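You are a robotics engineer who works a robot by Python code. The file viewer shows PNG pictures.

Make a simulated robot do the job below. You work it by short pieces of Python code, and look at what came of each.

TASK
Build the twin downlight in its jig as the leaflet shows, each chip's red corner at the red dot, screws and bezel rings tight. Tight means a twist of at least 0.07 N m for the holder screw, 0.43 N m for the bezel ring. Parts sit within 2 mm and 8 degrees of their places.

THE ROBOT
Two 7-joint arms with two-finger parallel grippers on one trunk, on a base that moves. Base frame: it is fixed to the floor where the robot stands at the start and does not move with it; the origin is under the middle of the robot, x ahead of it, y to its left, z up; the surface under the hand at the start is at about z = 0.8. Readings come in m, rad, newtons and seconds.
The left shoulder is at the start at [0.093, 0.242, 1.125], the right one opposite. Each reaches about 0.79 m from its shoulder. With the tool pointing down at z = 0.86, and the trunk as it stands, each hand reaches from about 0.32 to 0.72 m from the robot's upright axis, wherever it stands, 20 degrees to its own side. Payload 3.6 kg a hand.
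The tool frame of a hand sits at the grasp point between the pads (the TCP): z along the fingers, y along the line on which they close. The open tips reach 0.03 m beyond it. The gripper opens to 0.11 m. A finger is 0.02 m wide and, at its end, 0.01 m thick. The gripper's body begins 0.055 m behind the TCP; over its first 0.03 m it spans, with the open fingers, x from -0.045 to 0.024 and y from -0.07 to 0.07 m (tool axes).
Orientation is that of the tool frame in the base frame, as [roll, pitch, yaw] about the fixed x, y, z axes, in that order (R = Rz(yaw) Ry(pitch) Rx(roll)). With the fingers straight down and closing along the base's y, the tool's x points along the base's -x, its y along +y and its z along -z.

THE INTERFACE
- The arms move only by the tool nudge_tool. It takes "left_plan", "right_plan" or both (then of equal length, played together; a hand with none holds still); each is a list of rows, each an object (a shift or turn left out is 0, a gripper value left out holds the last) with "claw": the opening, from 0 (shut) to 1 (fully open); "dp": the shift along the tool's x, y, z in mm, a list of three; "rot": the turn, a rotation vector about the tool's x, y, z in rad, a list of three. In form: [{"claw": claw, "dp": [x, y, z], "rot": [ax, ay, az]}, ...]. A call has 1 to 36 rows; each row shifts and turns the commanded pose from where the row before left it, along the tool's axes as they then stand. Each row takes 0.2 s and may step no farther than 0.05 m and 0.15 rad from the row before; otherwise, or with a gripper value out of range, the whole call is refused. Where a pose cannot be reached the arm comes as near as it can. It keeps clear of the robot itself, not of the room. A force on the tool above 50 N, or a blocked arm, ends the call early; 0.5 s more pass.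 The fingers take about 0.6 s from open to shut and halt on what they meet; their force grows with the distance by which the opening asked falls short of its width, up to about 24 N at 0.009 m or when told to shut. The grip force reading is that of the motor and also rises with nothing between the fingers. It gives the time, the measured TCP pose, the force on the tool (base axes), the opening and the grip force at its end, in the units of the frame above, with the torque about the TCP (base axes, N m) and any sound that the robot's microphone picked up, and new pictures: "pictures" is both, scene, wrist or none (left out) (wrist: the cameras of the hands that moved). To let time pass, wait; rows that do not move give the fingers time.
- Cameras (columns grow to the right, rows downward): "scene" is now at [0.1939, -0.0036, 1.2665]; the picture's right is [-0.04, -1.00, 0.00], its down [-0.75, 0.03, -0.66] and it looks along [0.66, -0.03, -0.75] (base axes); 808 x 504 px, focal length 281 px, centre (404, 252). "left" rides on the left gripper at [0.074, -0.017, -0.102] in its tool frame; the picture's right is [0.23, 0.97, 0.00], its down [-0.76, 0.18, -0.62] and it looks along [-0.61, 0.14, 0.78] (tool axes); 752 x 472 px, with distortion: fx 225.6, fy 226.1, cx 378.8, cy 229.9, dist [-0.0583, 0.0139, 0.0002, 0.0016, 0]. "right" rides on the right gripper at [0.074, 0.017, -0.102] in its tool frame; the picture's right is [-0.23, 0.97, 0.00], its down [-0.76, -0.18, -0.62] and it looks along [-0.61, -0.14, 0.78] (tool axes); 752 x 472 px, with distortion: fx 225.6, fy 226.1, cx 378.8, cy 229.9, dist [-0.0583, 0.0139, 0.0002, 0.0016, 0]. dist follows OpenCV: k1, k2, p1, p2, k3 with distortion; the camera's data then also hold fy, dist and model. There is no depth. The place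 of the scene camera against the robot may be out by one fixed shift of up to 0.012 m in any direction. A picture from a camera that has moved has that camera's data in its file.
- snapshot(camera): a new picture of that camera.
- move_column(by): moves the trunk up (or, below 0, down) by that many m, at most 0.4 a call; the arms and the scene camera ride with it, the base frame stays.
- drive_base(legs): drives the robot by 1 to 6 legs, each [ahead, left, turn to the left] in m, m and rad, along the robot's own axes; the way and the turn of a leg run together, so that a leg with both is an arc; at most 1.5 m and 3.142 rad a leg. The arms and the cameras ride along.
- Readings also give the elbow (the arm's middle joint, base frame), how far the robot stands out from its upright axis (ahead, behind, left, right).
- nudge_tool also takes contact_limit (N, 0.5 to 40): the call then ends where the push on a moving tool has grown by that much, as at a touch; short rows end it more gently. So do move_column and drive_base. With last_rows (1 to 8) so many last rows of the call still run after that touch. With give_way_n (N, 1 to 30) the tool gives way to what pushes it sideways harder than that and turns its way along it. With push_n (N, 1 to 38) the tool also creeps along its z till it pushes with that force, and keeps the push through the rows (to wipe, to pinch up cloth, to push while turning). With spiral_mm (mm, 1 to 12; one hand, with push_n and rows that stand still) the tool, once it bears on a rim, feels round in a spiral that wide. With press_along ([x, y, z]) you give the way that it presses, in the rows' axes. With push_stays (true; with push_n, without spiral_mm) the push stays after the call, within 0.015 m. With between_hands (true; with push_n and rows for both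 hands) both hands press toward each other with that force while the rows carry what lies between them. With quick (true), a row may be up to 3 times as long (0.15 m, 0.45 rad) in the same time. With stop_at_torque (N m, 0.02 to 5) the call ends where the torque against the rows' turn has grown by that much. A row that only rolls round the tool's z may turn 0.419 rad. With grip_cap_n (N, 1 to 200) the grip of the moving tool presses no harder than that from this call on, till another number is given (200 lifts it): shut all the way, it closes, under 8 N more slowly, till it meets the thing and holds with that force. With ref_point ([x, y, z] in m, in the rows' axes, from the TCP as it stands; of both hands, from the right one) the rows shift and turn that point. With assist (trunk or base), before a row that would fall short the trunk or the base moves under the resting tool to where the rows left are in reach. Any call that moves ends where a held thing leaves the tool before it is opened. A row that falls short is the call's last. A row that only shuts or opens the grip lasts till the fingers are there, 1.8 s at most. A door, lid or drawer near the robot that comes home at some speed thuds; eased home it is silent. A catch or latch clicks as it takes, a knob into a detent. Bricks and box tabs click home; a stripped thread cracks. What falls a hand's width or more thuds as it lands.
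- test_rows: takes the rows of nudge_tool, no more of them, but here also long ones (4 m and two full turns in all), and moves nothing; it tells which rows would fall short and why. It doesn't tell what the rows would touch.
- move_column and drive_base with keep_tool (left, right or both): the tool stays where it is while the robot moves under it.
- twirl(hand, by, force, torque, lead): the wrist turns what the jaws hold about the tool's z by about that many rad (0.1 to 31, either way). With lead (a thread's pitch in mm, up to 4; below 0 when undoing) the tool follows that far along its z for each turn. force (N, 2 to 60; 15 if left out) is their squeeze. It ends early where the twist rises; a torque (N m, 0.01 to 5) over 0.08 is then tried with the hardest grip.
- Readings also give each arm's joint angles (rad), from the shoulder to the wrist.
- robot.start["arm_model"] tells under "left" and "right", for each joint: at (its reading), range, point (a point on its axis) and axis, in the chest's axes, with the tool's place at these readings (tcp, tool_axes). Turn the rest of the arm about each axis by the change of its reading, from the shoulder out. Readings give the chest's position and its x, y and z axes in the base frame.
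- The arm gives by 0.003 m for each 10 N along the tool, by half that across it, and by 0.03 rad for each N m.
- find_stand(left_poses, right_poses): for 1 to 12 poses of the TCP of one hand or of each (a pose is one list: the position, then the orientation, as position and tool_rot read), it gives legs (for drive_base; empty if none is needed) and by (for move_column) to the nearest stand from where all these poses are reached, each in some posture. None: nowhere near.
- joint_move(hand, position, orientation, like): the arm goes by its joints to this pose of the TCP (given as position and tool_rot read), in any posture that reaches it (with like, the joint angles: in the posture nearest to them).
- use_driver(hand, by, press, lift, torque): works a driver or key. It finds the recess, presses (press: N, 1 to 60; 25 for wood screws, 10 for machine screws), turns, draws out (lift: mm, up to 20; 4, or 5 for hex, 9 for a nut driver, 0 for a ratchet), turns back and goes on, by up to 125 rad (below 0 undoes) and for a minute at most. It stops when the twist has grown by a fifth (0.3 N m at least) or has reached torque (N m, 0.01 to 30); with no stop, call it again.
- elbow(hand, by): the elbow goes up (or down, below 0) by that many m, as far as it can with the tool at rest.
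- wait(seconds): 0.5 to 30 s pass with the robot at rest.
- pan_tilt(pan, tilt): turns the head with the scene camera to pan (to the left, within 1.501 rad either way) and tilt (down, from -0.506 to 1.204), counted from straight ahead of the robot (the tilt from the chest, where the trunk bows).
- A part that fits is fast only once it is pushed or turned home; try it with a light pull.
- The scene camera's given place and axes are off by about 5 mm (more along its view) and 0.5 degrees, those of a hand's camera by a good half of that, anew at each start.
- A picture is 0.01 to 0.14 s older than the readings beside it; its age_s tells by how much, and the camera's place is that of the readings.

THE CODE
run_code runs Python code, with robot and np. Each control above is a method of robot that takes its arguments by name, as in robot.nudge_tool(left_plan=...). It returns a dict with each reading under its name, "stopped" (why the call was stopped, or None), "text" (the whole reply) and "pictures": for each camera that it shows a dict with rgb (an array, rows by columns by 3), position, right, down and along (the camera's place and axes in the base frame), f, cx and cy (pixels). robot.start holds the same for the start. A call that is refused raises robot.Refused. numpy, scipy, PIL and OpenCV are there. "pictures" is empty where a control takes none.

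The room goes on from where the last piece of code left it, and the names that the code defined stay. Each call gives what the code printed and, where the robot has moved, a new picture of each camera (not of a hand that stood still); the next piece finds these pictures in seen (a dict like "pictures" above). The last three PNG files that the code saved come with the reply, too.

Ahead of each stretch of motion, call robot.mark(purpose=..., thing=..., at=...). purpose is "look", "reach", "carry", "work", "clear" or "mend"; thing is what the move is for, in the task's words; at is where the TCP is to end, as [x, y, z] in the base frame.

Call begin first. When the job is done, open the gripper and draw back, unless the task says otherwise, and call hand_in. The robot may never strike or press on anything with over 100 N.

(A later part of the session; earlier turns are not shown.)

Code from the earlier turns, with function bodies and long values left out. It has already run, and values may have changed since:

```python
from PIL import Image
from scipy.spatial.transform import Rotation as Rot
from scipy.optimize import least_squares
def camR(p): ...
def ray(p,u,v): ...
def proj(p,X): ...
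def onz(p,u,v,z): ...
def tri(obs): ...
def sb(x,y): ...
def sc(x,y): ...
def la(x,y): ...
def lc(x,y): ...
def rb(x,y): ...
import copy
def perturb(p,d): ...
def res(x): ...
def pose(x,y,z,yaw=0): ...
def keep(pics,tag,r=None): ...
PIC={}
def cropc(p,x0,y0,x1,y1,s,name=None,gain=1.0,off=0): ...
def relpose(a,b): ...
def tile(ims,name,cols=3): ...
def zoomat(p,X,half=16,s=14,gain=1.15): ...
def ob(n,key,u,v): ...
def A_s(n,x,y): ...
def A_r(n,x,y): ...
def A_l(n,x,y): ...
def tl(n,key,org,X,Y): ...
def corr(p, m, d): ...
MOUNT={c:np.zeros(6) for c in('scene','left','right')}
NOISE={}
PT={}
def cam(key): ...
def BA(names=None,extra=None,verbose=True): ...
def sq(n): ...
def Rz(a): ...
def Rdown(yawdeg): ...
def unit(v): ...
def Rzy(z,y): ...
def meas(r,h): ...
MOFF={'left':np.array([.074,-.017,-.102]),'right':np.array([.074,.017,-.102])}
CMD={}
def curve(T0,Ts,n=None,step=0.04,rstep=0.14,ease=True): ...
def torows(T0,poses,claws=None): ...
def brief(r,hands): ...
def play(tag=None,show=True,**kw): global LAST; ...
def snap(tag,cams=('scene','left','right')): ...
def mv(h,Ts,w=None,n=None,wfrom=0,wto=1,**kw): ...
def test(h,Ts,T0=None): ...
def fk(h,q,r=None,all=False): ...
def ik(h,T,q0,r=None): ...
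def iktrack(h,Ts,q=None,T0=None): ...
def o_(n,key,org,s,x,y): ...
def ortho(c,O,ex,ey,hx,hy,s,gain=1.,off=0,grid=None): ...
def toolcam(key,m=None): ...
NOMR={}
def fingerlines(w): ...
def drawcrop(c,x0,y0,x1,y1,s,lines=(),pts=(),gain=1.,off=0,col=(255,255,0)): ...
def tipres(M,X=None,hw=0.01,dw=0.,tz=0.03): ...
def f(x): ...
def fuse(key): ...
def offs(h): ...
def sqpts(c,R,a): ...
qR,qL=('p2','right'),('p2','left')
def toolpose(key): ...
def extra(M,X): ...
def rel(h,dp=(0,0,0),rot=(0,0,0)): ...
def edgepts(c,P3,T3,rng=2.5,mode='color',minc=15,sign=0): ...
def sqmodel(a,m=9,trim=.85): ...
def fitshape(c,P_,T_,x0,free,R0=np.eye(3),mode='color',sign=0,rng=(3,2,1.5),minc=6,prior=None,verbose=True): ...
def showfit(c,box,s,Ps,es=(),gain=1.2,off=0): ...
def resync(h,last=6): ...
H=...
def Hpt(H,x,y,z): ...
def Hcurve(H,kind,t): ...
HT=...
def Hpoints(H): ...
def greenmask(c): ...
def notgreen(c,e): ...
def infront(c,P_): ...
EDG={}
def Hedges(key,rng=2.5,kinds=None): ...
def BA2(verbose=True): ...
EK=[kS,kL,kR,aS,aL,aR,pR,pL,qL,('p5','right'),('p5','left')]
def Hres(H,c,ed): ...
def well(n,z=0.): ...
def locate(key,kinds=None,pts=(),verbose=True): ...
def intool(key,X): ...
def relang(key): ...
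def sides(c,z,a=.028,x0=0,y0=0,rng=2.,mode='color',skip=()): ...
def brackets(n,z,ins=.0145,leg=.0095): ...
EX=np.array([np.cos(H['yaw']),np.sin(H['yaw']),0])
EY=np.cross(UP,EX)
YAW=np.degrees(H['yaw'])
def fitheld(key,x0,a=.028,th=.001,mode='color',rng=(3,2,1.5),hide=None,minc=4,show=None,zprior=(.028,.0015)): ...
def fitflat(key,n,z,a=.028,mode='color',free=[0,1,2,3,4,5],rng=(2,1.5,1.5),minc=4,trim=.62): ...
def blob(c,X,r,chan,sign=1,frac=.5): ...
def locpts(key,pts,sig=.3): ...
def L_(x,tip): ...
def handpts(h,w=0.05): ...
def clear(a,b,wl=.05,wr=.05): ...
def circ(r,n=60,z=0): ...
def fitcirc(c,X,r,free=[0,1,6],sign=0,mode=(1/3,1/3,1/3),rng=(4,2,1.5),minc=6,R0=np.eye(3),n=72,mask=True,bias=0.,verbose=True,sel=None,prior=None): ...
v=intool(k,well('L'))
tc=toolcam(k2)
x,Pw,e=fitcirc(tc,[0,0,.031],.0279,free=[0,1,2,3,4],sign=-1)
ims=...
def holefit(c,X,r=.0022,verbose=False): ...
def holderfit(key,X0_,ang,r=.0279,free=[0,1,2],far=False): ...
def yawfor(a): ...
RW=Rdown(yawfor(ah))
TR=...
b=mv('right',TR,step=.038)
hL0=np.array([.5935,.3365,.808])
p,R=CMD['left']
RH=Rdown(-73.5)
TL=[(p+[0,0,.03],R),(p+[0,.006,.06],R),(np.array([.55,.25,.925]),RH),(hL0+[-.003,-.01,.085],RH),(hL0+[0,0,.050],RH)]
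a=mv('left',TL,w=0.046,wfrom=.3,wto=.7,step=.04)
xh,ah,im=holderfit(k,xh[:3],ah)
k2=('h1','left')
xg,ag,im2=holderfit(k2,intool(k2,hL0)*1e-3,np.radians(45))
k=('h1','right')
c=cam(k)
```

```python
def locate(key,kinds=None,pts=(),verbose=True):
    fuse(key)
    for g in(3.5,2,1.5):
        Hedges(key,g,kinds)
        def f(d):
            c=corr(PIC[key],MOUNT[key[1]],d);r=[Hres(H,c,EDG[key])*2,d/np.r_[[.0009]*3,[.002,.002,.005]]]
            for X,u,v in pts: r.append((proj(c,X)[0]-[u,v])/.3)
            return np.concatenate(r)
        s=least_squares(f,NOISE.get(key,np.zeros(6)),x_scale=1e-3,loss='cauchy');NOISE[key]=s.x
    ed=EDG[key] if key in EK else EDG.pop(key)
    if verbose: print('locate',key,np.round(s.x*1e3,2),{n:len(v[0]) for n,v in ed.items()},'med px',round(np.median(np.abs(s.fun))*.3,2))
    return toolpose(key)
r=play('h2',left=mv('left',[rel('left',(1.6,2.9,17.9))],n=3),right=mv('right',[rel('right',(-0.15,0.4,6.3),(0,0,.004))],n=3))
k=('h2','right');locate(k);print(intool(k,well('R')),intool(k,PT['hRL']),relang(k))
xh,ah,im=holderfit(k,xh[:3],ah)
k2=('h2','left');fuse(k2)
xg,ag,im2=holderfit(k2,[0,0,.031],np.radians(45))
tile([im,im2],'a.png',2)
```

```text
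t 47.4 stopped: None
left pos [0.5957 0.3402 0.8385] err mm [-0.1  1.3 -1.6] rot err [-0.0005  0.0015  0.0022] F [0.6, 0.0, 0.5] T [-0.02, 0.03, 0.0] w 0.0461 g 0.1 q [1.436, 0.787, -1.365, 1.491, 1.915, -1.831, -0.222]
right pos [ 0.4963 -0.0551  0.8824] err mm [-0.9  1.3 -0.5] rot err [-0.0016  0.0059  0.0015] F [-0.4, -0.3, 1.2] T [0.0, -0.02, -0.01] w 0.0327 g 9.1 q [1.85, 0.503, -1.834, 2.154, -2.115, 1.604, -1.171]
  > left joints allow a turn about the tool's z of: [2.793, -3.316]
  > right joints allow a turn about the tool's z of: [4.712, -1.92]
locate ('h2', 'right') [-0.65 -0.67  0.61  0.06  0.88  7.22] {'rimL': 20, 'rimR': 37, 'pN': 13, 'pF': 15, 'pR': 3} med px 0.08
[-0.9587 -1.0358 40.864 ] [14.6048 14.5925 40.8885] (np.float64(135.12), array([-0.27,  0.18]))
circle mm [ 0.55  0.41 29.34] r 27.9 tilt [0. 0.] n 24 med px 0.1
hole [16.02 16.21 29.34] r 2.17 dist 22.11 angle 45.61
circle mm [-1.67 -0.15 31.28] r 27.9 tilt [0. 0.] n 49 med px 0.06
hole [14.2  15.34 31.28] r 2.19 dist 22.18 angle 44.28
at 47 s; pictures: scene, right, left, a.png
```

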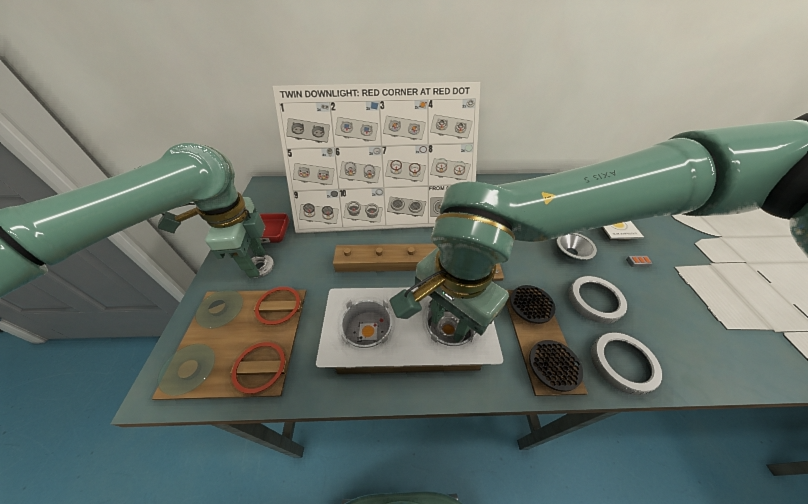

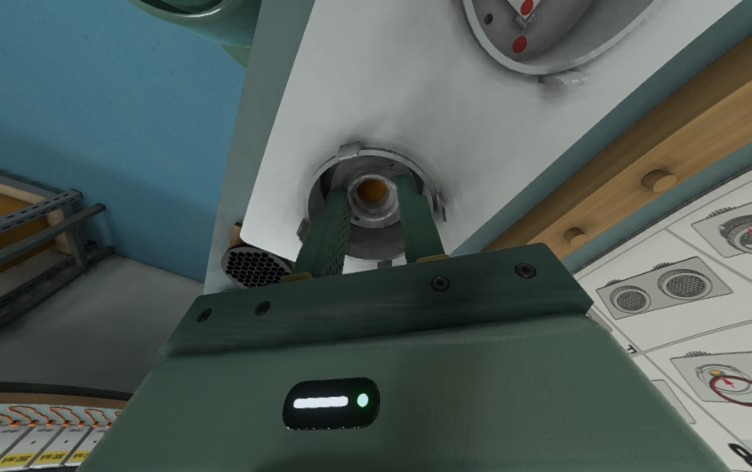

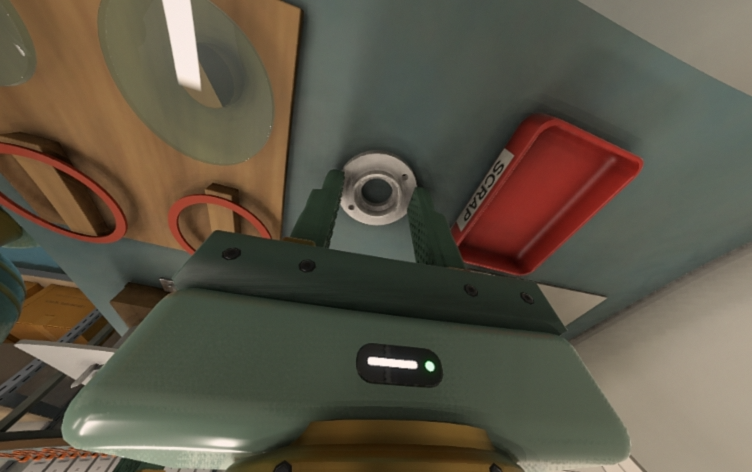

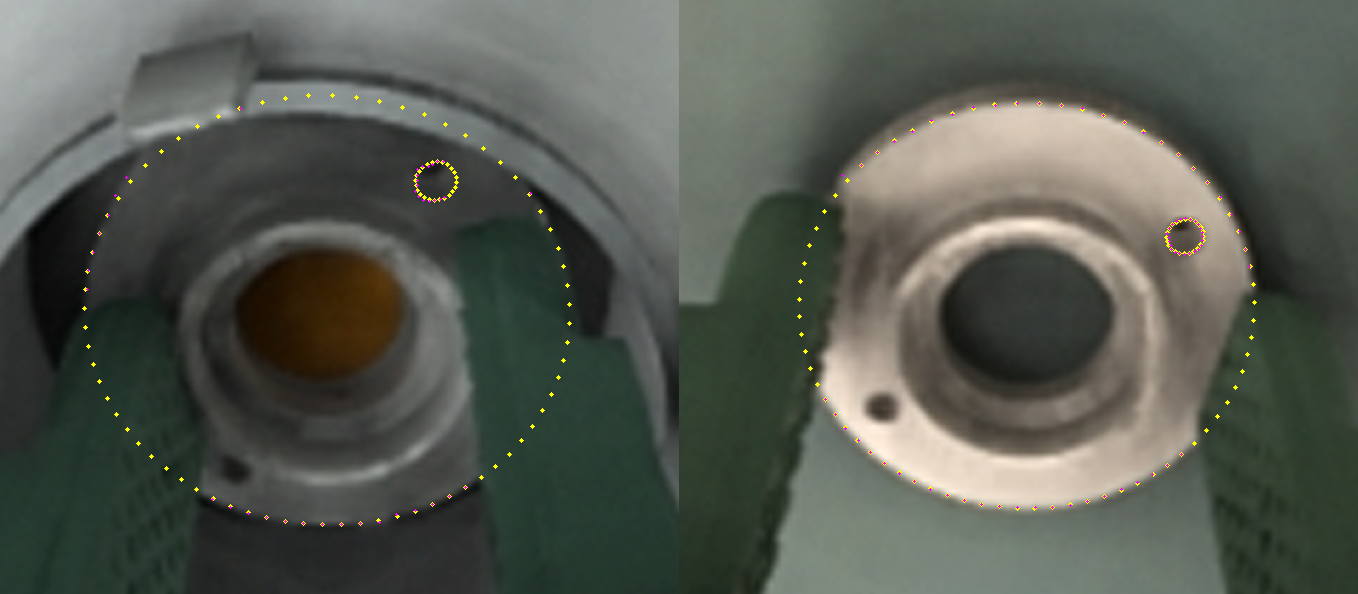

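```python
a=rel('left',(-1.4,-0.1,0.3));b=rel('right',(-0.55,-0.75,0.8))
r=play('h3',left=([a,a],[None,0.0]),right=([b,b],None),grip_cap_n=10)
k=('h3','right');locate(k);print(intool(k,well('R')),intool(k,PT['hRL']),relang(k))
k2=('h3','left');fuse(k2)
xg,ag,im2=holderfit(k2,[0,0,.031],np.radians(45))
tile([cropc(PIC[k],315,135,435,240,5.66,gain=2),im2],'a.png',2)
```

```text
t 48.8 stopped: None
left pos [0.5969 0.3379 0.8383] err mm [ 0.8  0.4 -1.5] rot err [-0.0027  0.0019  0.0022] F [0.4, -0.4, -0.2] T [-0.02, 0.0, 0.02] w 0.0325 g 9.3 q [1.44, 0.778, -1.367, 1.484, 1.918, -1.834, -0.22]
right pos [ 0.497  -0.0571  0.8808] err mm [-0.2  0.2 -1.3] rot err [-0.0004  0.0075  0.0015] F [-0.3, -0.1, -0.7] T [0.02, 0.0, -0.03] w 0.0327 g 8.8 q [1.847, 0.506, -1.836, 2.157, -2.119, 1.602, -1.169]
  > left joints allow a turn about the tool's z of: [2.793, -3.316]
  > right joints allow a turn about the tool's z of: [4.712, -1.92]
locate ('h3', 'right') [-1.57 -0.2   0.77 -0.13 -0.06  7.92] {'rimL': 19, 'rimR': 38, 'pN': 13, 'pF': 15, 'pR': 3} med px 0.06
[-0.5343  0.1357 39.3288] [15.0368 15.7564 39.3555] (np.float64(135.09), array([-0.29,  0.19]))
circle mm [ 0.82 -0.05 31.23] r 27.9 tilt [0. 0.] n 42 med px 0.08
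hole [16.86 15.52 31.23] r 1.94 dist 22.35 angle 44.15
at 49 s; pictures: scene, left, a.png
```

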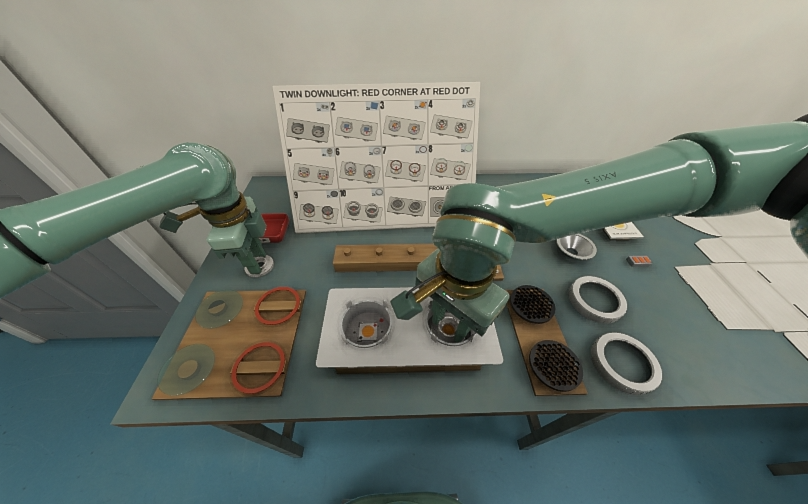

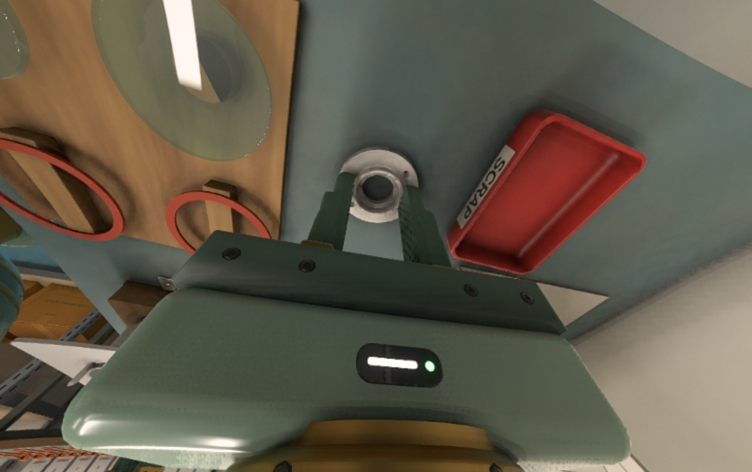

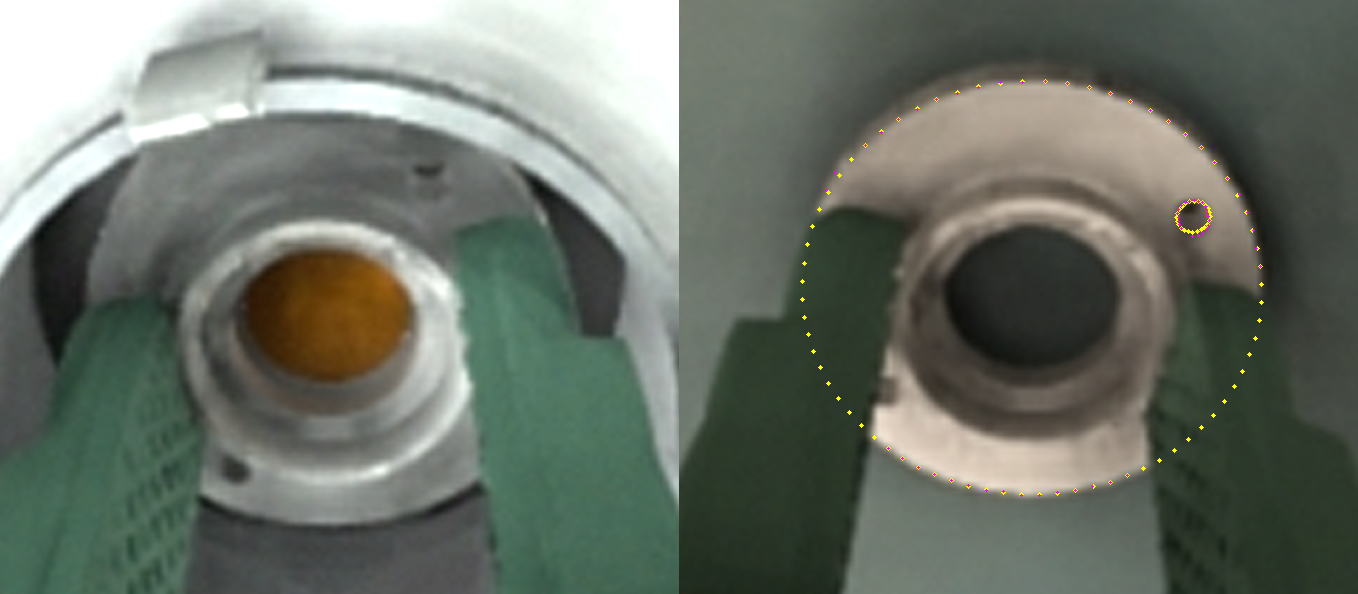

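```python
c0=copy.deepcopy(CMD['right'])
r=play('h4',right=([rel('right',(-0.1,0.05,z)) for z in(.6,1.2,1.8,2.4,3.0,3.6,4.2)],None),contact_limit=2.5)
k=('h4','right');locate(k);print(intool(k,well('R')),intool(k,PT['hRL']),relang(k))
tile([cropc(PIC[k],315,135,435,240,5.66,gain=2)],'a.png',1)
```

```text
t 50.7 stopped: stopped in row 7 (right hand): the force on the tool changed by as much as was asked; the commanded pose now lies on the row's line, as far along as the tool got
right pos [ 0.4967 -0.0568  0.88  ] err mm [-0.6  0.5  2.1] rot err [-0.0004  0.0075  0.0015] F [-0.8, -0.5, 1.8] T [0.01, 0.0, -0.02] w 0.0327 g 8.7 q [1.843, 0.504, -1.84, 2.152, -2.122, 1.599, -1.169]
  > right joints allow a turn about the tool's z of: [4.712, -1.92]
  > stopped in row 7 (right hand): the force on the tool changed by as much as was asked; the commanded pose now lies on the row's line, as far along as the tool got
!! CMD resynced
locate ('h4', 'right') [-1.06  0.22  0.77  0.65 -0.08  6.78] {'rimL': 18, 'rimR': 39, 'pN': 13, 'pF': 14, 'pR': 3} med px 0.06
[-0.179  -0.5103 37.2864] [15.3908 15.1117 37.3137] (np.float64(135.1), array([-0.28,  0.18]))
at 51 s; pictures: scene, a.png
```

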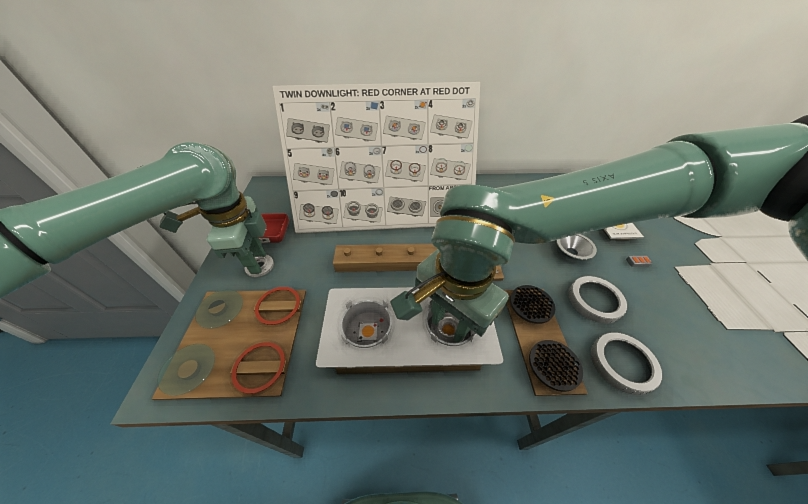

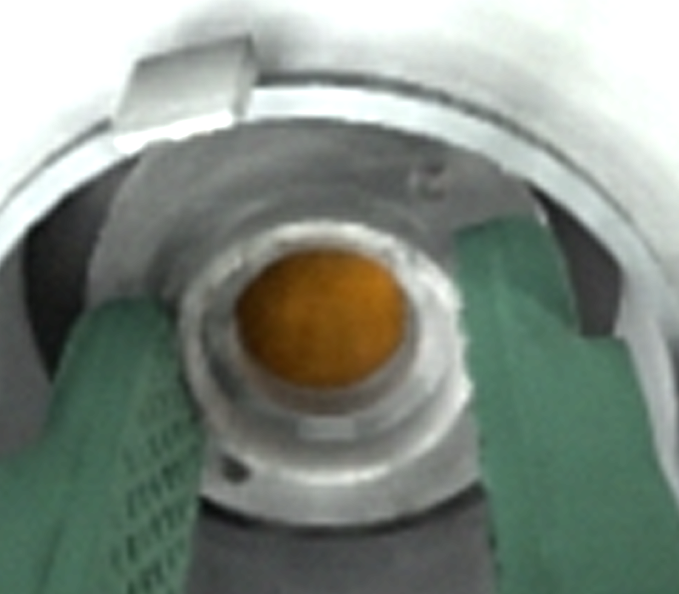

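```python
CMD['right']=[c0[0]+c0[1]@np.array([-0.1,0.05,2.3])*1e-3,c0[1]]
b=rel('right',(0.0,-0.45,-0.2))
r=play('h5',right=([b,b,b],None))
k=('h5','right');locate(k);print(intool(k,well('R')),intool(k,PT['hRL']),relang(k))
tile([cropc(PIC[k],315,135,435,240,5.66,gain=2)],'a.png',1)
```

```text
t 51.4 stopped: None
right pos [ 0.4958 -0.0583  0.8803] err mm [-1.3 -0.6  0.3] rot err [-0.0004  0.0075  0.0015] F [0.2, -0.6, 0.0] T [-0.01, -0.02, -0.02] w 0.0327 g 8.9 q [1.845, 0.508, -1.84, 2.157, -2.122, 1.6, -1.169]
  > right joints allow a turn about the tool's z of: [4.712, -1.92]
locate ('h5', 'right') [-0.15 -0.24  0.2  -0.6   0.51  7.53] {'rimL': 17, 'rimR': 39, 'pN': 13, 'pF': 14, 'pR': 3} med px 0.09
[ 0.082   0.5008 37.7637] [15.6487 16.1259 37.7879] (np.float64(135.11), array([-0.29,  0.2 ]))
at 51 s; pictures: scene, a.png
```

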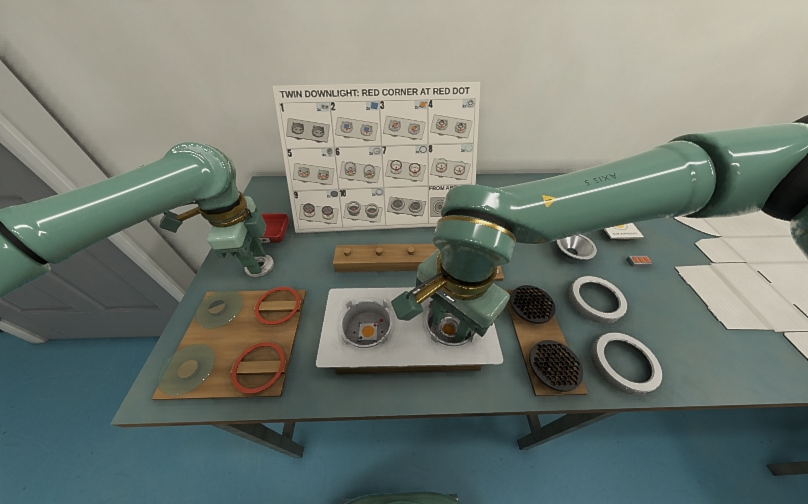

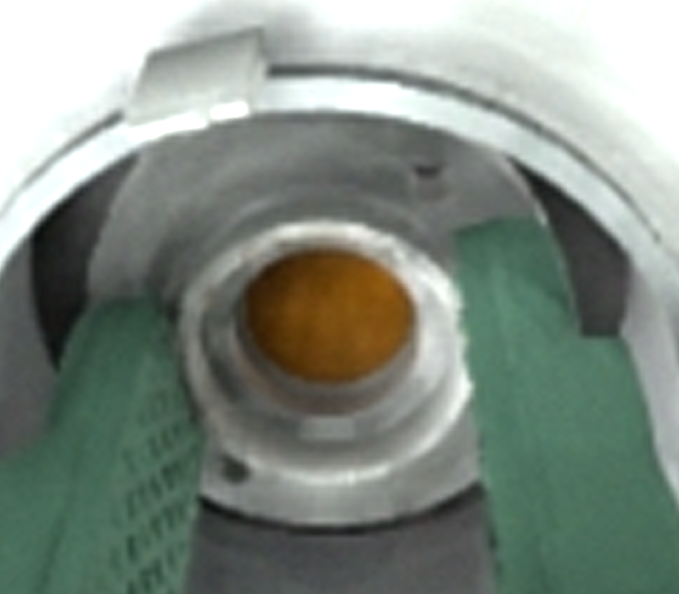

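```python
b=rel('right',(0.15,0.25,0.5))
r=play('h6',right=([b,b],None))
k=('h6','right');locate(k);v=intool(k,well('R'));print(v,intool(k,PT['hRL']),relang(k))
```

```text
t 52.0 stopped: None
right pos [ 0.4962 -0.0582  0.8798] err mm [-0.9 -0.8  0.3] rot err [0.0001 0.0048 0.0015] F [0.0, 0.6, 1.0] T [0.01, 0.0, -0.03] w 0.0327 g 9.1 q [1.843, 0.508, -1.84, 2.155, -2.122, 1.599, -1.169]
  > right joints allow a turn about the tool's z of: [4.712, -1.92]
locate ('h6', 'right') [ 0.1  -0.22  0.28 -0.66  1.73  7.83] {'rimL': 17, 'rimR': 38, 'pN': 13, 'pF': 14, 'pR': 3} med px 0.07
[ 0.4885  0.0303 37.2937] [16.0543 15.6563 37.3261] (np.float64(135.11), array([-0.28,  0.16]))
at 52 s; pictures: scene
```

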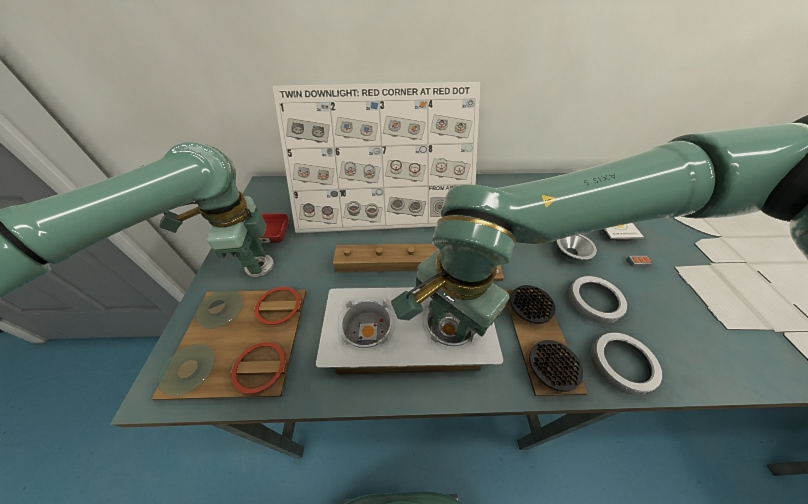

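```python
b=rel('right',(0.45,0.0,0.0))
r=play('h7',right=([b,b],None))
k=('h7','right');locate(k);v=intool(k,well('R'));print(v,intool(k,PT['hRL']),relang(k))
tile([cropc(PIC[k],315,135,435,240,5.66,gain=2),cropc(PIC['d3','right'],315,135,435,240,5.66,gain=1)],'a.png',2)
```

```text
t 52.5 stopped: None
right pos [ 0.4959 -0.0581  0.8798] err mm [-0.8 -1.   0.3] rot err [0.0012 0.0064 0.0015] F [1.0, 0.1, 1.0] T [0.0, -0.04, 0.02] w 0.0327 g 8.7 q [1.843, 0.508, -1.84, 2.155, -2.124, 1.599, -1.168]
  > right joints allow a turn about the tool's z of: [4.712, -1.92]
locate ('h7', 'right') [-0.1  -0.19  0.22 -0.79  0.51  7.45] {'rimL': 17, 'rimR': 38, 'pN': 13, 'pF': 14, 'pR': 3} med px 0.08
[ 0.105   0.1664 37.2779] [15.6745 15.7887 37.3232] (np.float64(135.1), array([-0.29,  0.12]))
at 53 s; pictures: scene, a.png
```

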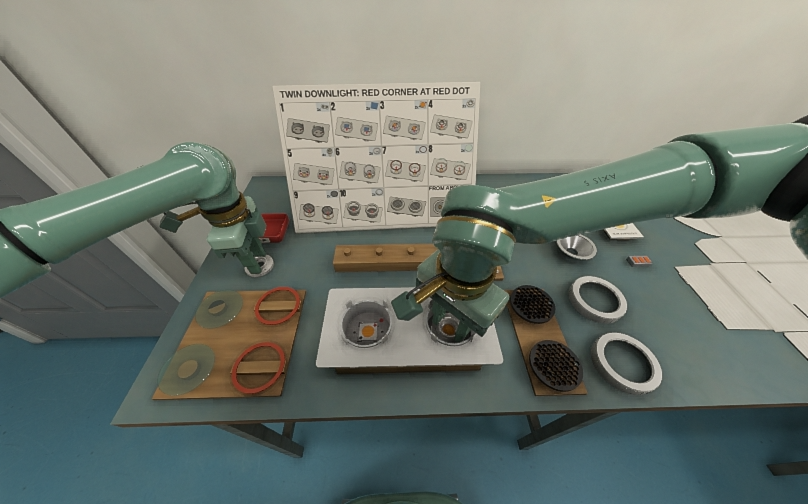

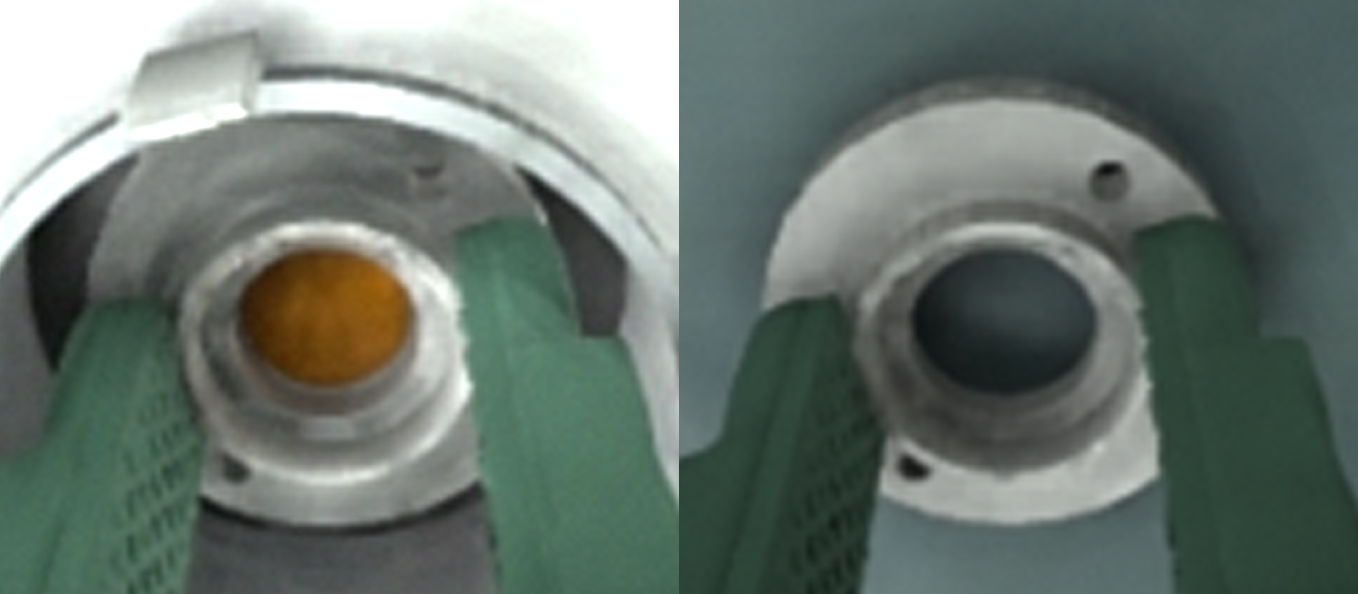

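```python
robot.mark(purpose='clear',thing='right holder',at=[.55,-.11,.93])
r=play(None,right=([tuple(CMD['right'])],[0.038]))
resync('right',3);resync('left',2)
robot.mark(purpose='carry',thing='left holder',at=list(well('L',.038)))
p,R=CMD['right'];R2=Rdown(-50);tp=well('R',.087)-R2@MOFF['right']*[1,1,0]+[.006,0,0]
TR=[(p+[0,0,.028],R),(p+[.004,-.004,.052],R),(tp,R2)]
b=mv('right',TR,w=0.02,wfrom=.6,wto=1,step=.025)
ag=np.radians(44.25);p,R=CMD['left'];RW=Rdown(yawfor(ag));o=-RW@np.array([.0008,0,0])
TL=[(p+[0,0,.025],R),(np.array([.565,.27,.90]),Rdown(-64)),(well('L',.102)+[.008,.03,0],RW),(well('L',.08)+o,RW),(well('L',.044)+o,RW)]
a=mv('left',TL,step=.038)
print(len(a[0]),len(b[0]),clear(a[0],b[0]))
r=play('h8',left=a,right=b)
k=('h8','left');locate(k);print(intool(k,well('L')),intool(k,PT['hLL']),relang(k))
k2=('h8','right');locate(k2);print(cam(k2)['position']-well('R'))
c=cam(k2);x,Pw,e=fitcirc(c,well('R',.0067),.0279,free=[0,1,2],sign=-1);print(Rz(H['yaw']).T@(x[:3]-well('R'))*1e3)
tile([cropc(PIC[k],315,135,435,240,5.66,gain=1.6),ortho(c,well('R',.0067),EX,EY,30,34,10,1.6,10,22)],'a.png',2)
```

```text
t 53.1 stopped: None
right pos [ 0.4972 -0.0574  0.8794] err mm [ 0.5 -0.3 -0.1] rot err [0.0012 0.0064 0.0015] F [0.2, -0.5, 0.0] T [0.01, 0.01, 0.01] w 0.0375 g 0.1 q [1.841, 0.508, -1.841, 2.157, -2.124, 1.599, -1.166]
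  > right joints allow a turn about the tool's z of: [4.712, -1.92]
resync right [0.1482 0.456  0.9774] [0.0005 0.0058 0.009 ]
resync left [ 0.2923  0.7935 -0.1292] [-0.0033  0.0008  0.0017]
11 6 [255 231 191 158 137 115  82  54  30  23  27]
t 55.9 stopped: None
left pos [0.474  0.0681 0.8866] err mm [ 1.5 -0.9 -0.6] rot err [ 0.0004 -0.0039  0.0034] F [0.4, 0.7, -0.7] T [-0.01, 0.02, -0.02] w 0.0325 g 9.0 q [1.735, 0.374, -1.698, 2.059, 2.011, -1.765, 1.436]
right pos [ 0.5348 -0.1244  0.9294] err mm [-2.6 -0.2 -0.8] rot err [-0.0027 -0.0015 -0.0109] F [-0.4, 0.2, -0.1] T [0.01, 0.01, 0.01] w 0.0201 g 0.1 q [1.96, 0.761, -1.805, 2.192, -2.039, 1.693, -1.159]
  > left joints allow a turn about the tool's z of: [4.887, -2.443]
  > right joints allow a turn about the tool's z of: [4.712, -1.92]
locate ('h8', 'left') [-0.38  0.18  0.01  1.3   1.22  6.27] {'rimL': 41, 'pN': 25, 'pF': 4, 'pL': 12, 'pR': 3} med px 0.07
[ 1.4661 -0.5812 43.7976] [17.1314 14.945  43.8273] (np.float64(134.74), array([ 0.1 , -0.21]))
locate ('h8', 'right') [-0.45  0.22 -0.35 -1.74  0.35  5.73] {'rimR': 39, 'pN': 6, 'pF': 10, 'pR': 12} med px 0.08
[0.0089 0.0011 0.1865]
circle mm [497.98 -57.58 850.1 ] r 27.9 tilt [0. 0.] n 1 med px 0.0
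[ 0.9514 -1.182   6.8868]
at 56 s; pictures: scene, right, left, a.png
```

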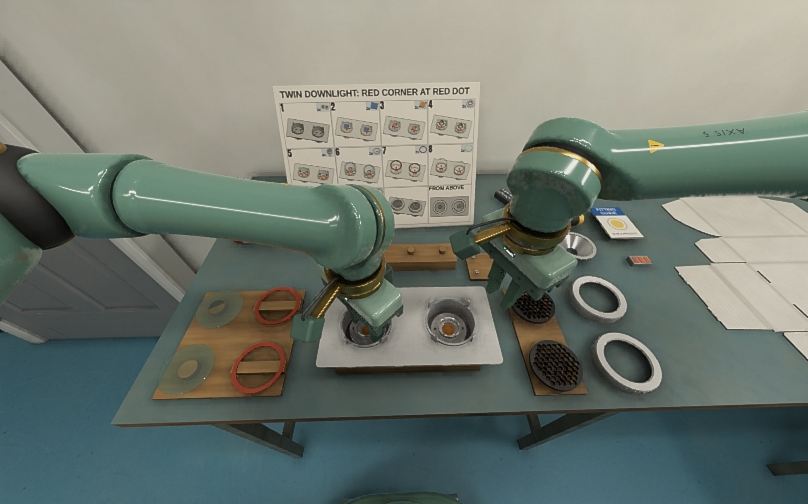

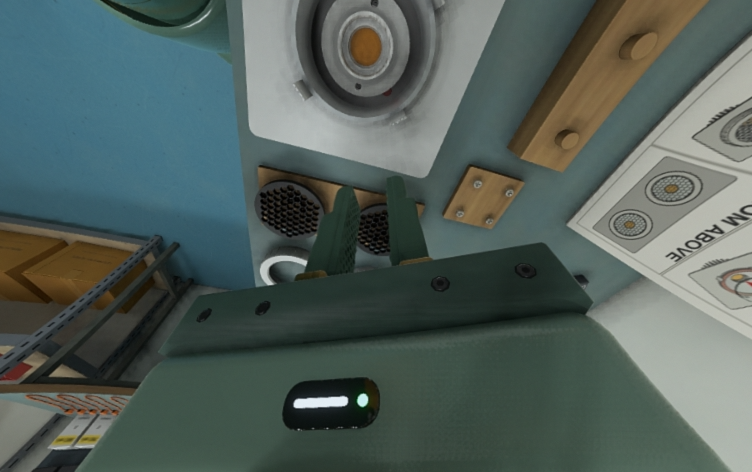

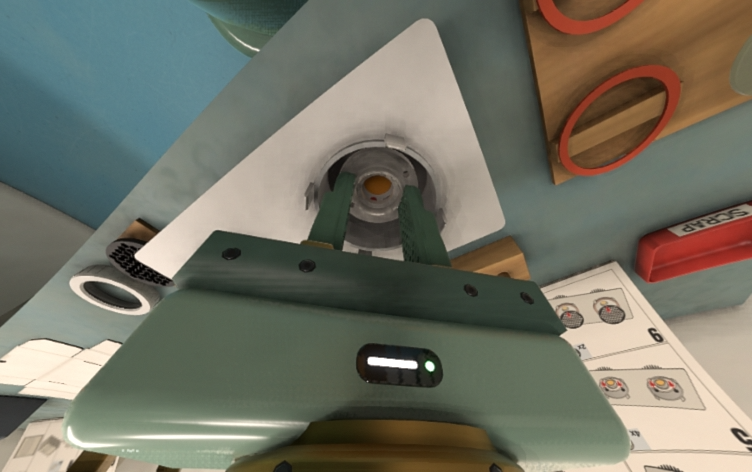

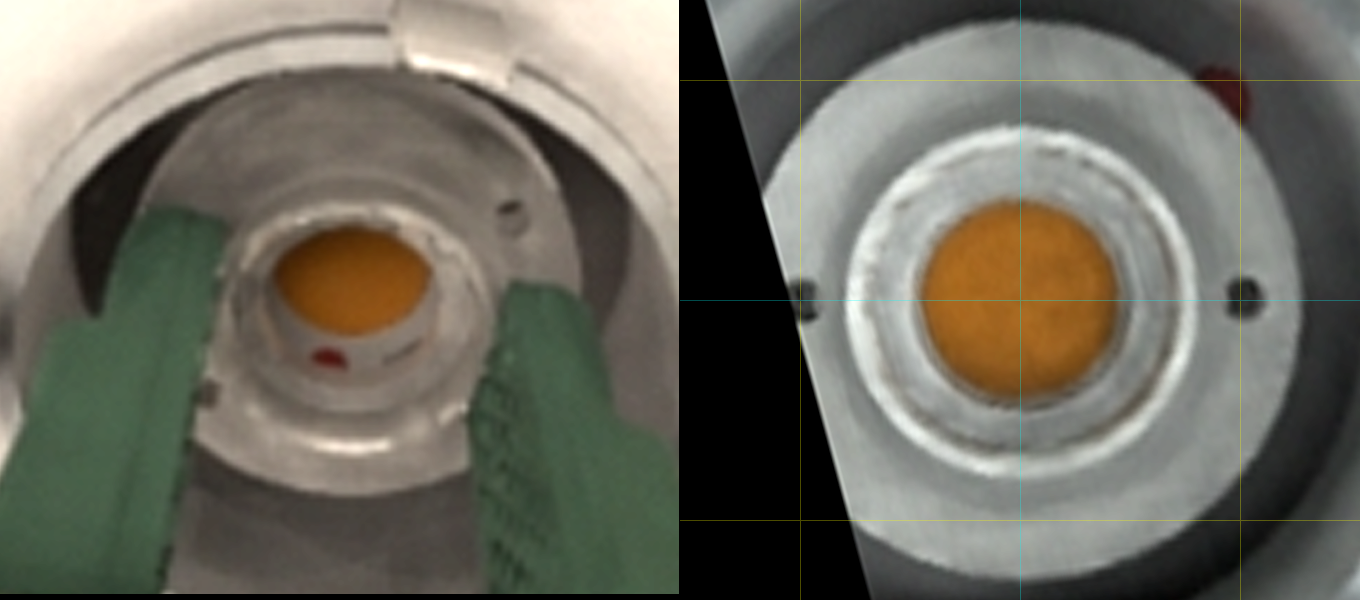

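```python
x,Pw,e=fitcirc(c,well('R',.0067),.0279,free=[0,1,2],sign=1);print(Rz(H['yaw']).T@(x[:3]-well('R'))*1e3)
resync('right',1)
RS=Rdown(YAW-90)
def scrpose(S_,xoff,tipz): return (np.array([S_[0],S_[1],tipz+.03])-RS@[xoff*1e-3,0,0],RS)
robot.mark(purpose='reach',thing='holder screw (left hand seats its holder)',at=list(scrpose(PT['scr3'],3.5,.811)[0]))
TR=[(np.array([.615,-.117,.91]),Rdown(-73)),scrpose(PT['scr3'],3.5,.85),scrpose(PT['scr3'],3.5,.824)]
b=mv('right',TR,w=0.016,step=.03)
a=mv('left',[rel('left',(.55,-.45,4.2),(0,0,.006))],n=2)
r=play('s1',left=a,right=b)
k=('s1','left');locate(k);print(intool(k,well('L')),intool(k,PT['hLL']),relang(k))
k2=('s1','right');fuse(k2);print(intool(k2,PT['scr3']))
Image.fromarray(drawcrop(cam(k2),320,130,470,250,9,pts=[PT['scr%d'%i] for i in(1,2,3,4)],gain=1.3)).save('a.png')
tile([zoomat(cam(kk),PT[n],14,16,1.3) for kk in(('q2','right'),('p3','right')) for n in('scr3','scr4','scr2')],'b.png',3)
```

```text
circle mm [496.85 -56.75 849.83] r 27.9 tilt [0. 0.] n 55 med px 0.06
[ 0.0112 -0.1521  6.6187]
resync right [-1.4482 -0.0272 -0.4223] [-0.0047 -0.0024 -0.0052]
t 57.7 stopped: None
left pos [0.4728 0.0688 0.8824] err mm [ 1.  -0.1 -0.6] rot err [ 0.0021 -0.0051  0.0004] F [1.9, -0.5, -0.1] T [0.02, -0.02, 0.01] w 0.0325 g 9.3 q [1.724, 0.372, -1.703, 2.061, 1.997, -1.761, 1.431]
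right pos [ 0.6484 -0.1117  0.8536] err mm [-1.3  0.4 -0.4] rot err [ 0.0005  0.0027 -0.0033] F [0.0, 0.2, 0.2] T [0.01, -0.05, 0.0] w 0.0157 g 0.0 q [1.758, 0.627, -1.808, 1.682, -2.079, 1.58, -0.963]
  > left joints allow a turn about the tool's z of: [4.887, -2.443]
  > right joints allow a turn about the tool's z of: [4.363, -2.094]
locate ('s1', 'left') [ 0.11 -0.41 -0.69 -0.24  0.52  5.12] {'rimL': 41, 'pN': 25, 'pF': 4, 'pL': 12, 'pR': 3} med px 0.06
[ 0.7325  0.5584 39.0591] [16.5511 15.9285 39.0885] (np.float64(134.18), array([ 0.08, -0.19]))
[ 2.6787  0.4306 39.6139]
q2 right origin 261 176
q2 right origin 231 200
q2 right origin 267 229
p3 right origin 172 156
p3 right origin 130 166
p3 right origin 166 206
at 58 s; pictures: scene, right, left, a.png, b.png
```

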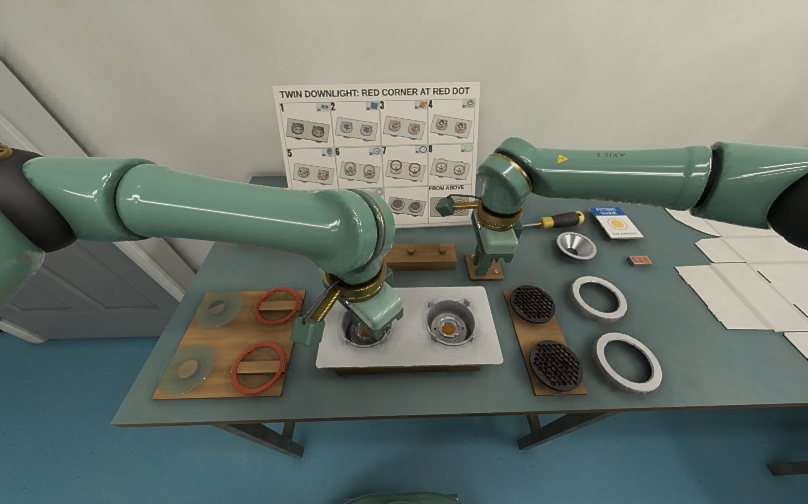

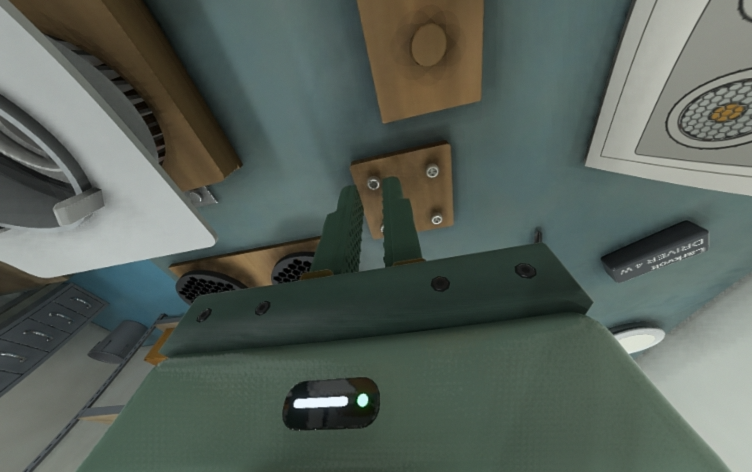

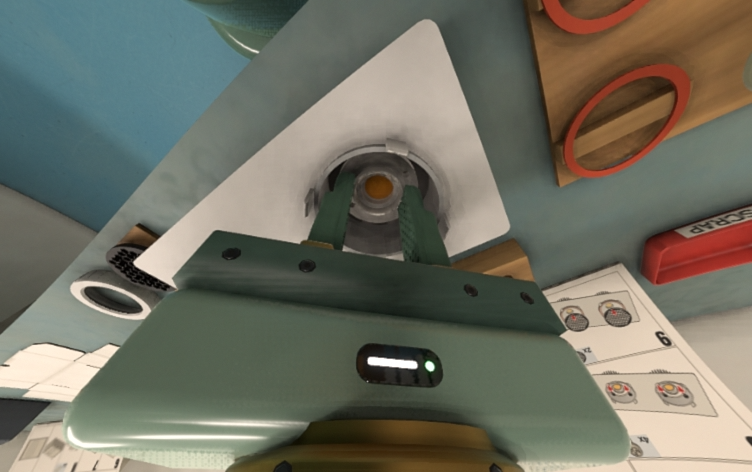

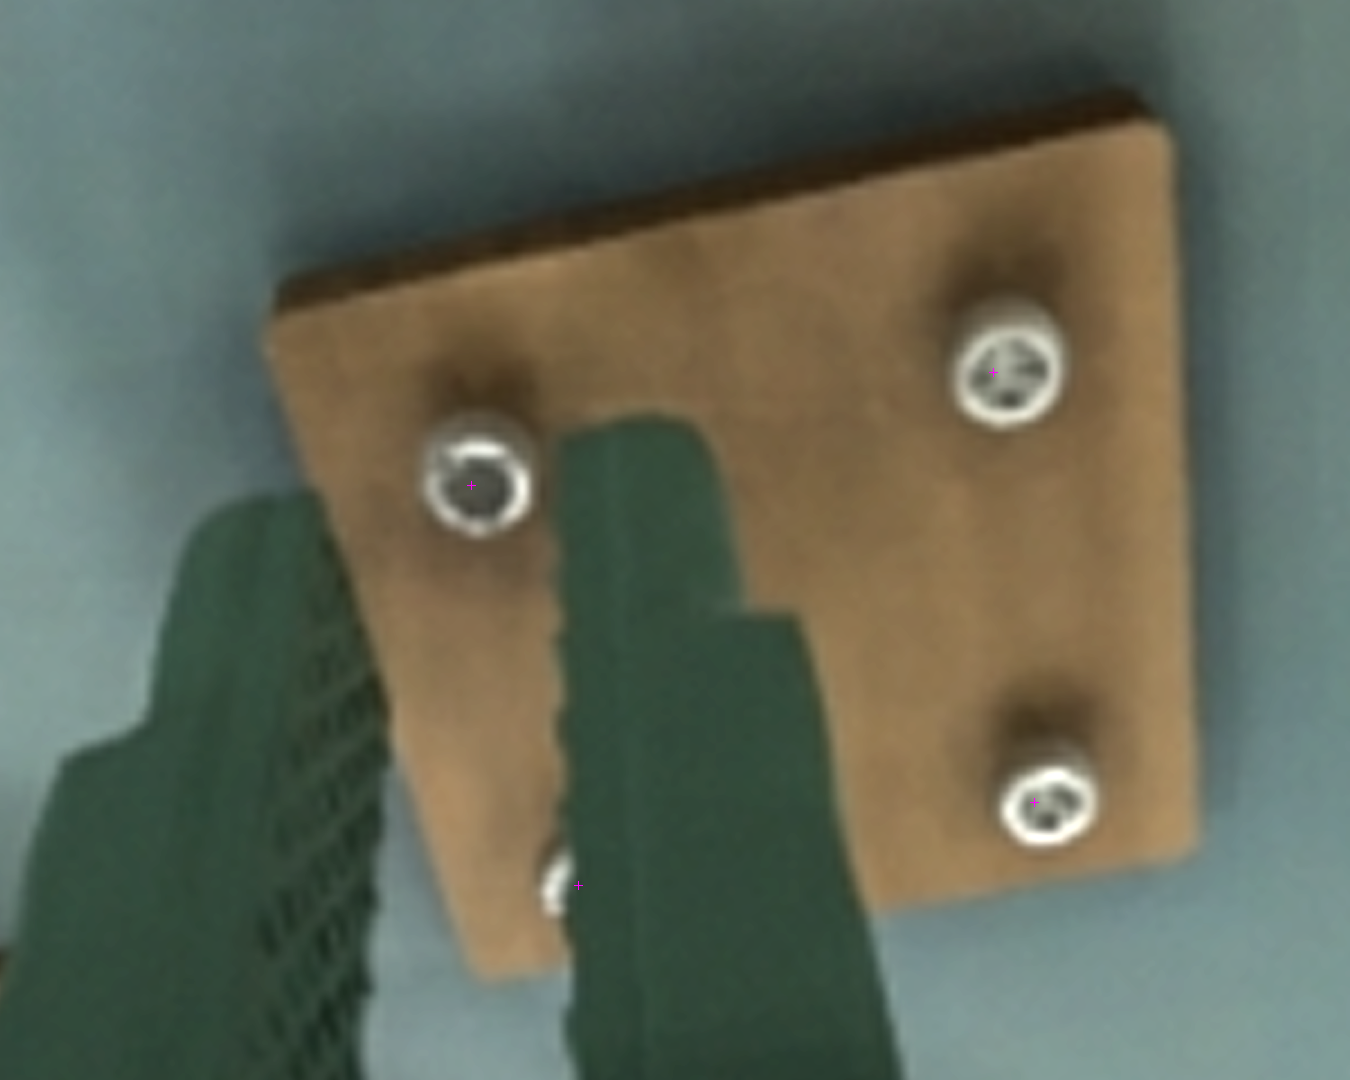

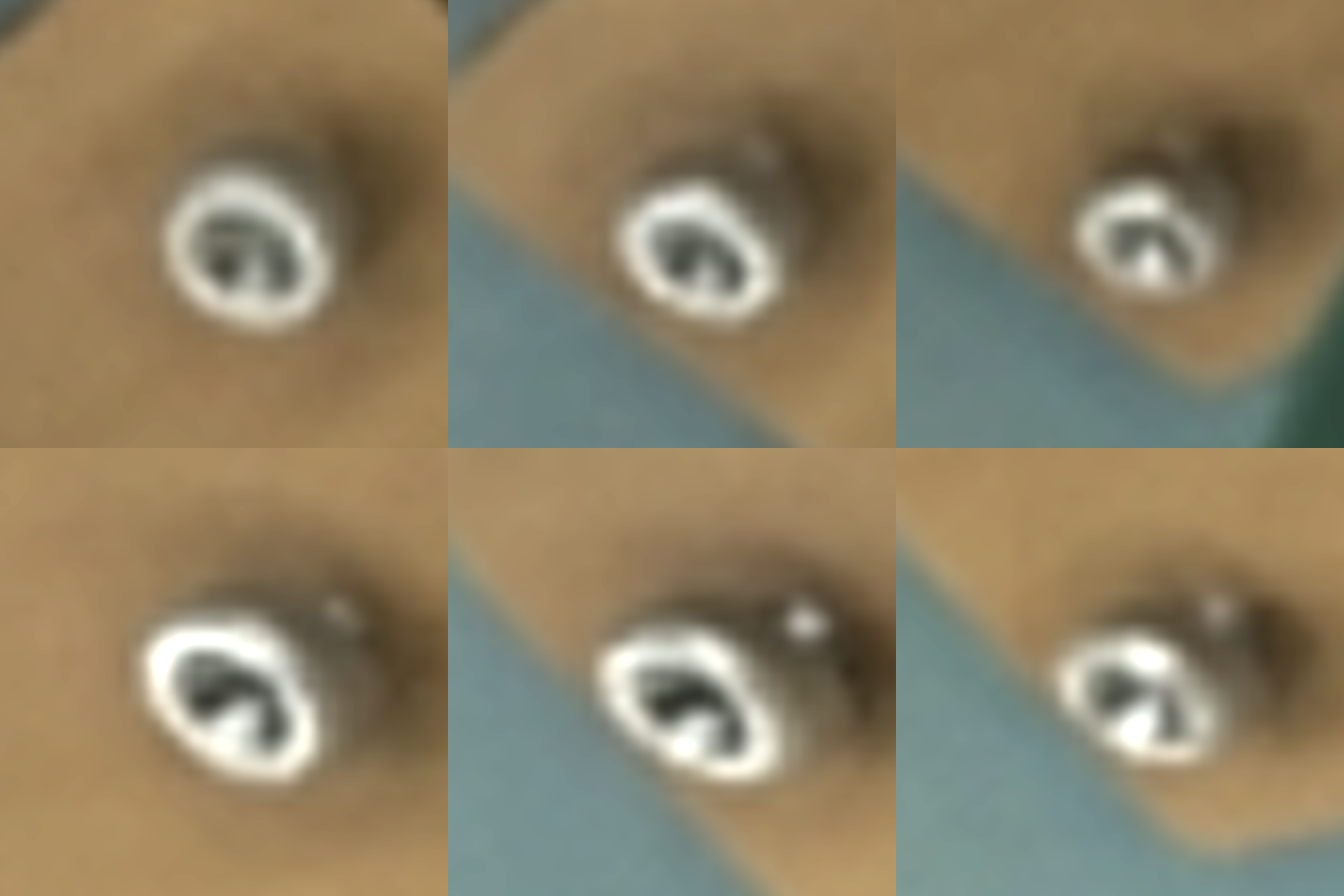

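```python
k2=('s1','right')
def s1(x,y): return (320+x/9,130+y/9)
def p2b(x,y): return (140+x/7.5,125+y/7.5)
locpts(k2,[(PT['scr3'],*s1(477,487)),(PT['scr1'],*s1(1007,375)),(PT['scr2'],*s1(1047,805)),(PT['blkNR'],383,122.5),(PT['blkFR'],481,101)])
for n,a_,b_ in(('NL',(266,326),(540,103)),('FL',(1172,127),(858,625)),('FR',(1197,851),(435,715)),('NR',(482,985),(46,240)),('s3',(477,487),(470,276)),('s1',(1007,375),(681,579)),('s2',(1047,805),(414,636)),('NLb',(278,283),(578,86))):
    print(n,*tri([(cam(k2),*s1(*a_)),(cam(qR),*p2b(*b_))]))
print(intool(k2,PT['scr3']))
tc=toolcam(k2)
x,Pw,e=fitcirc(tc,intool(k2,PT['scr3'])*1e-3,.004,free=[0,1,6],sign=-1,rng=(2,1.5),n=24,mask=False)
x,Pw,e=fitcirc(tc,intool(k2,PT['scr1'])*1e-3,.004,free=[0,1,6],sign=-1,rng=(2,1.5),n=24,mask=False)
cropc(PIC['s1','left'],315,135,435,240,5.66,'a.png',gain=1.6)
```

```text
locpts [-0.62  0.13 -0.18  0.2   0.56  0.06] [ 0.3  0.  -0.4 -0.  -0.5  0.   0.1  0.6  0.1 -1.4]
NL [ 0.6332 -0.0982  0.8068] [array([ 0.2, -0.3]), array([-0.3, -0.1])]
FL [ 0.6996 -0.0853  0.8075] [array([-0.2,  0.2]), array([0.1, 0.1])]
FR [ 0.7119 -0.1493  0.8091] [array([ 0.1, -0.1]), array([-0.2, -0. ])]
NR [ 0.6466 -0.1655  0.806 ] [array([ 0.2, -0.5]), array([-0.7, -0.1])]
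s3 [ 0.6489 -0.1083  0.8151] [array([ 0., -0.]), array([-0., -0.])]
s1 [ 0.6882 -0.101   0.8141] [array([-0.1,  0.1]), array([0.1, 0. ])]
s2 [ 0.6961 -0.1405  0.8138] [array([-0. ,  0.1]), array([0.1, 0. ])]
NLb [ 0.6334 -0.0976  0.8004] [array([-0.,  0.]), array([0., 0.])]
[ 2.3872  1.078  39.4249]
circle mm [ 2.38  0.91 39.42] r 3.95 tilt [0. 0.] n 23 med px 0.06
circle mm [ 2.75 41.07 39.11] r 3.92 tilt [0. 0.] n 24 med px 0.07
at 58 s; pictures: a.png
```

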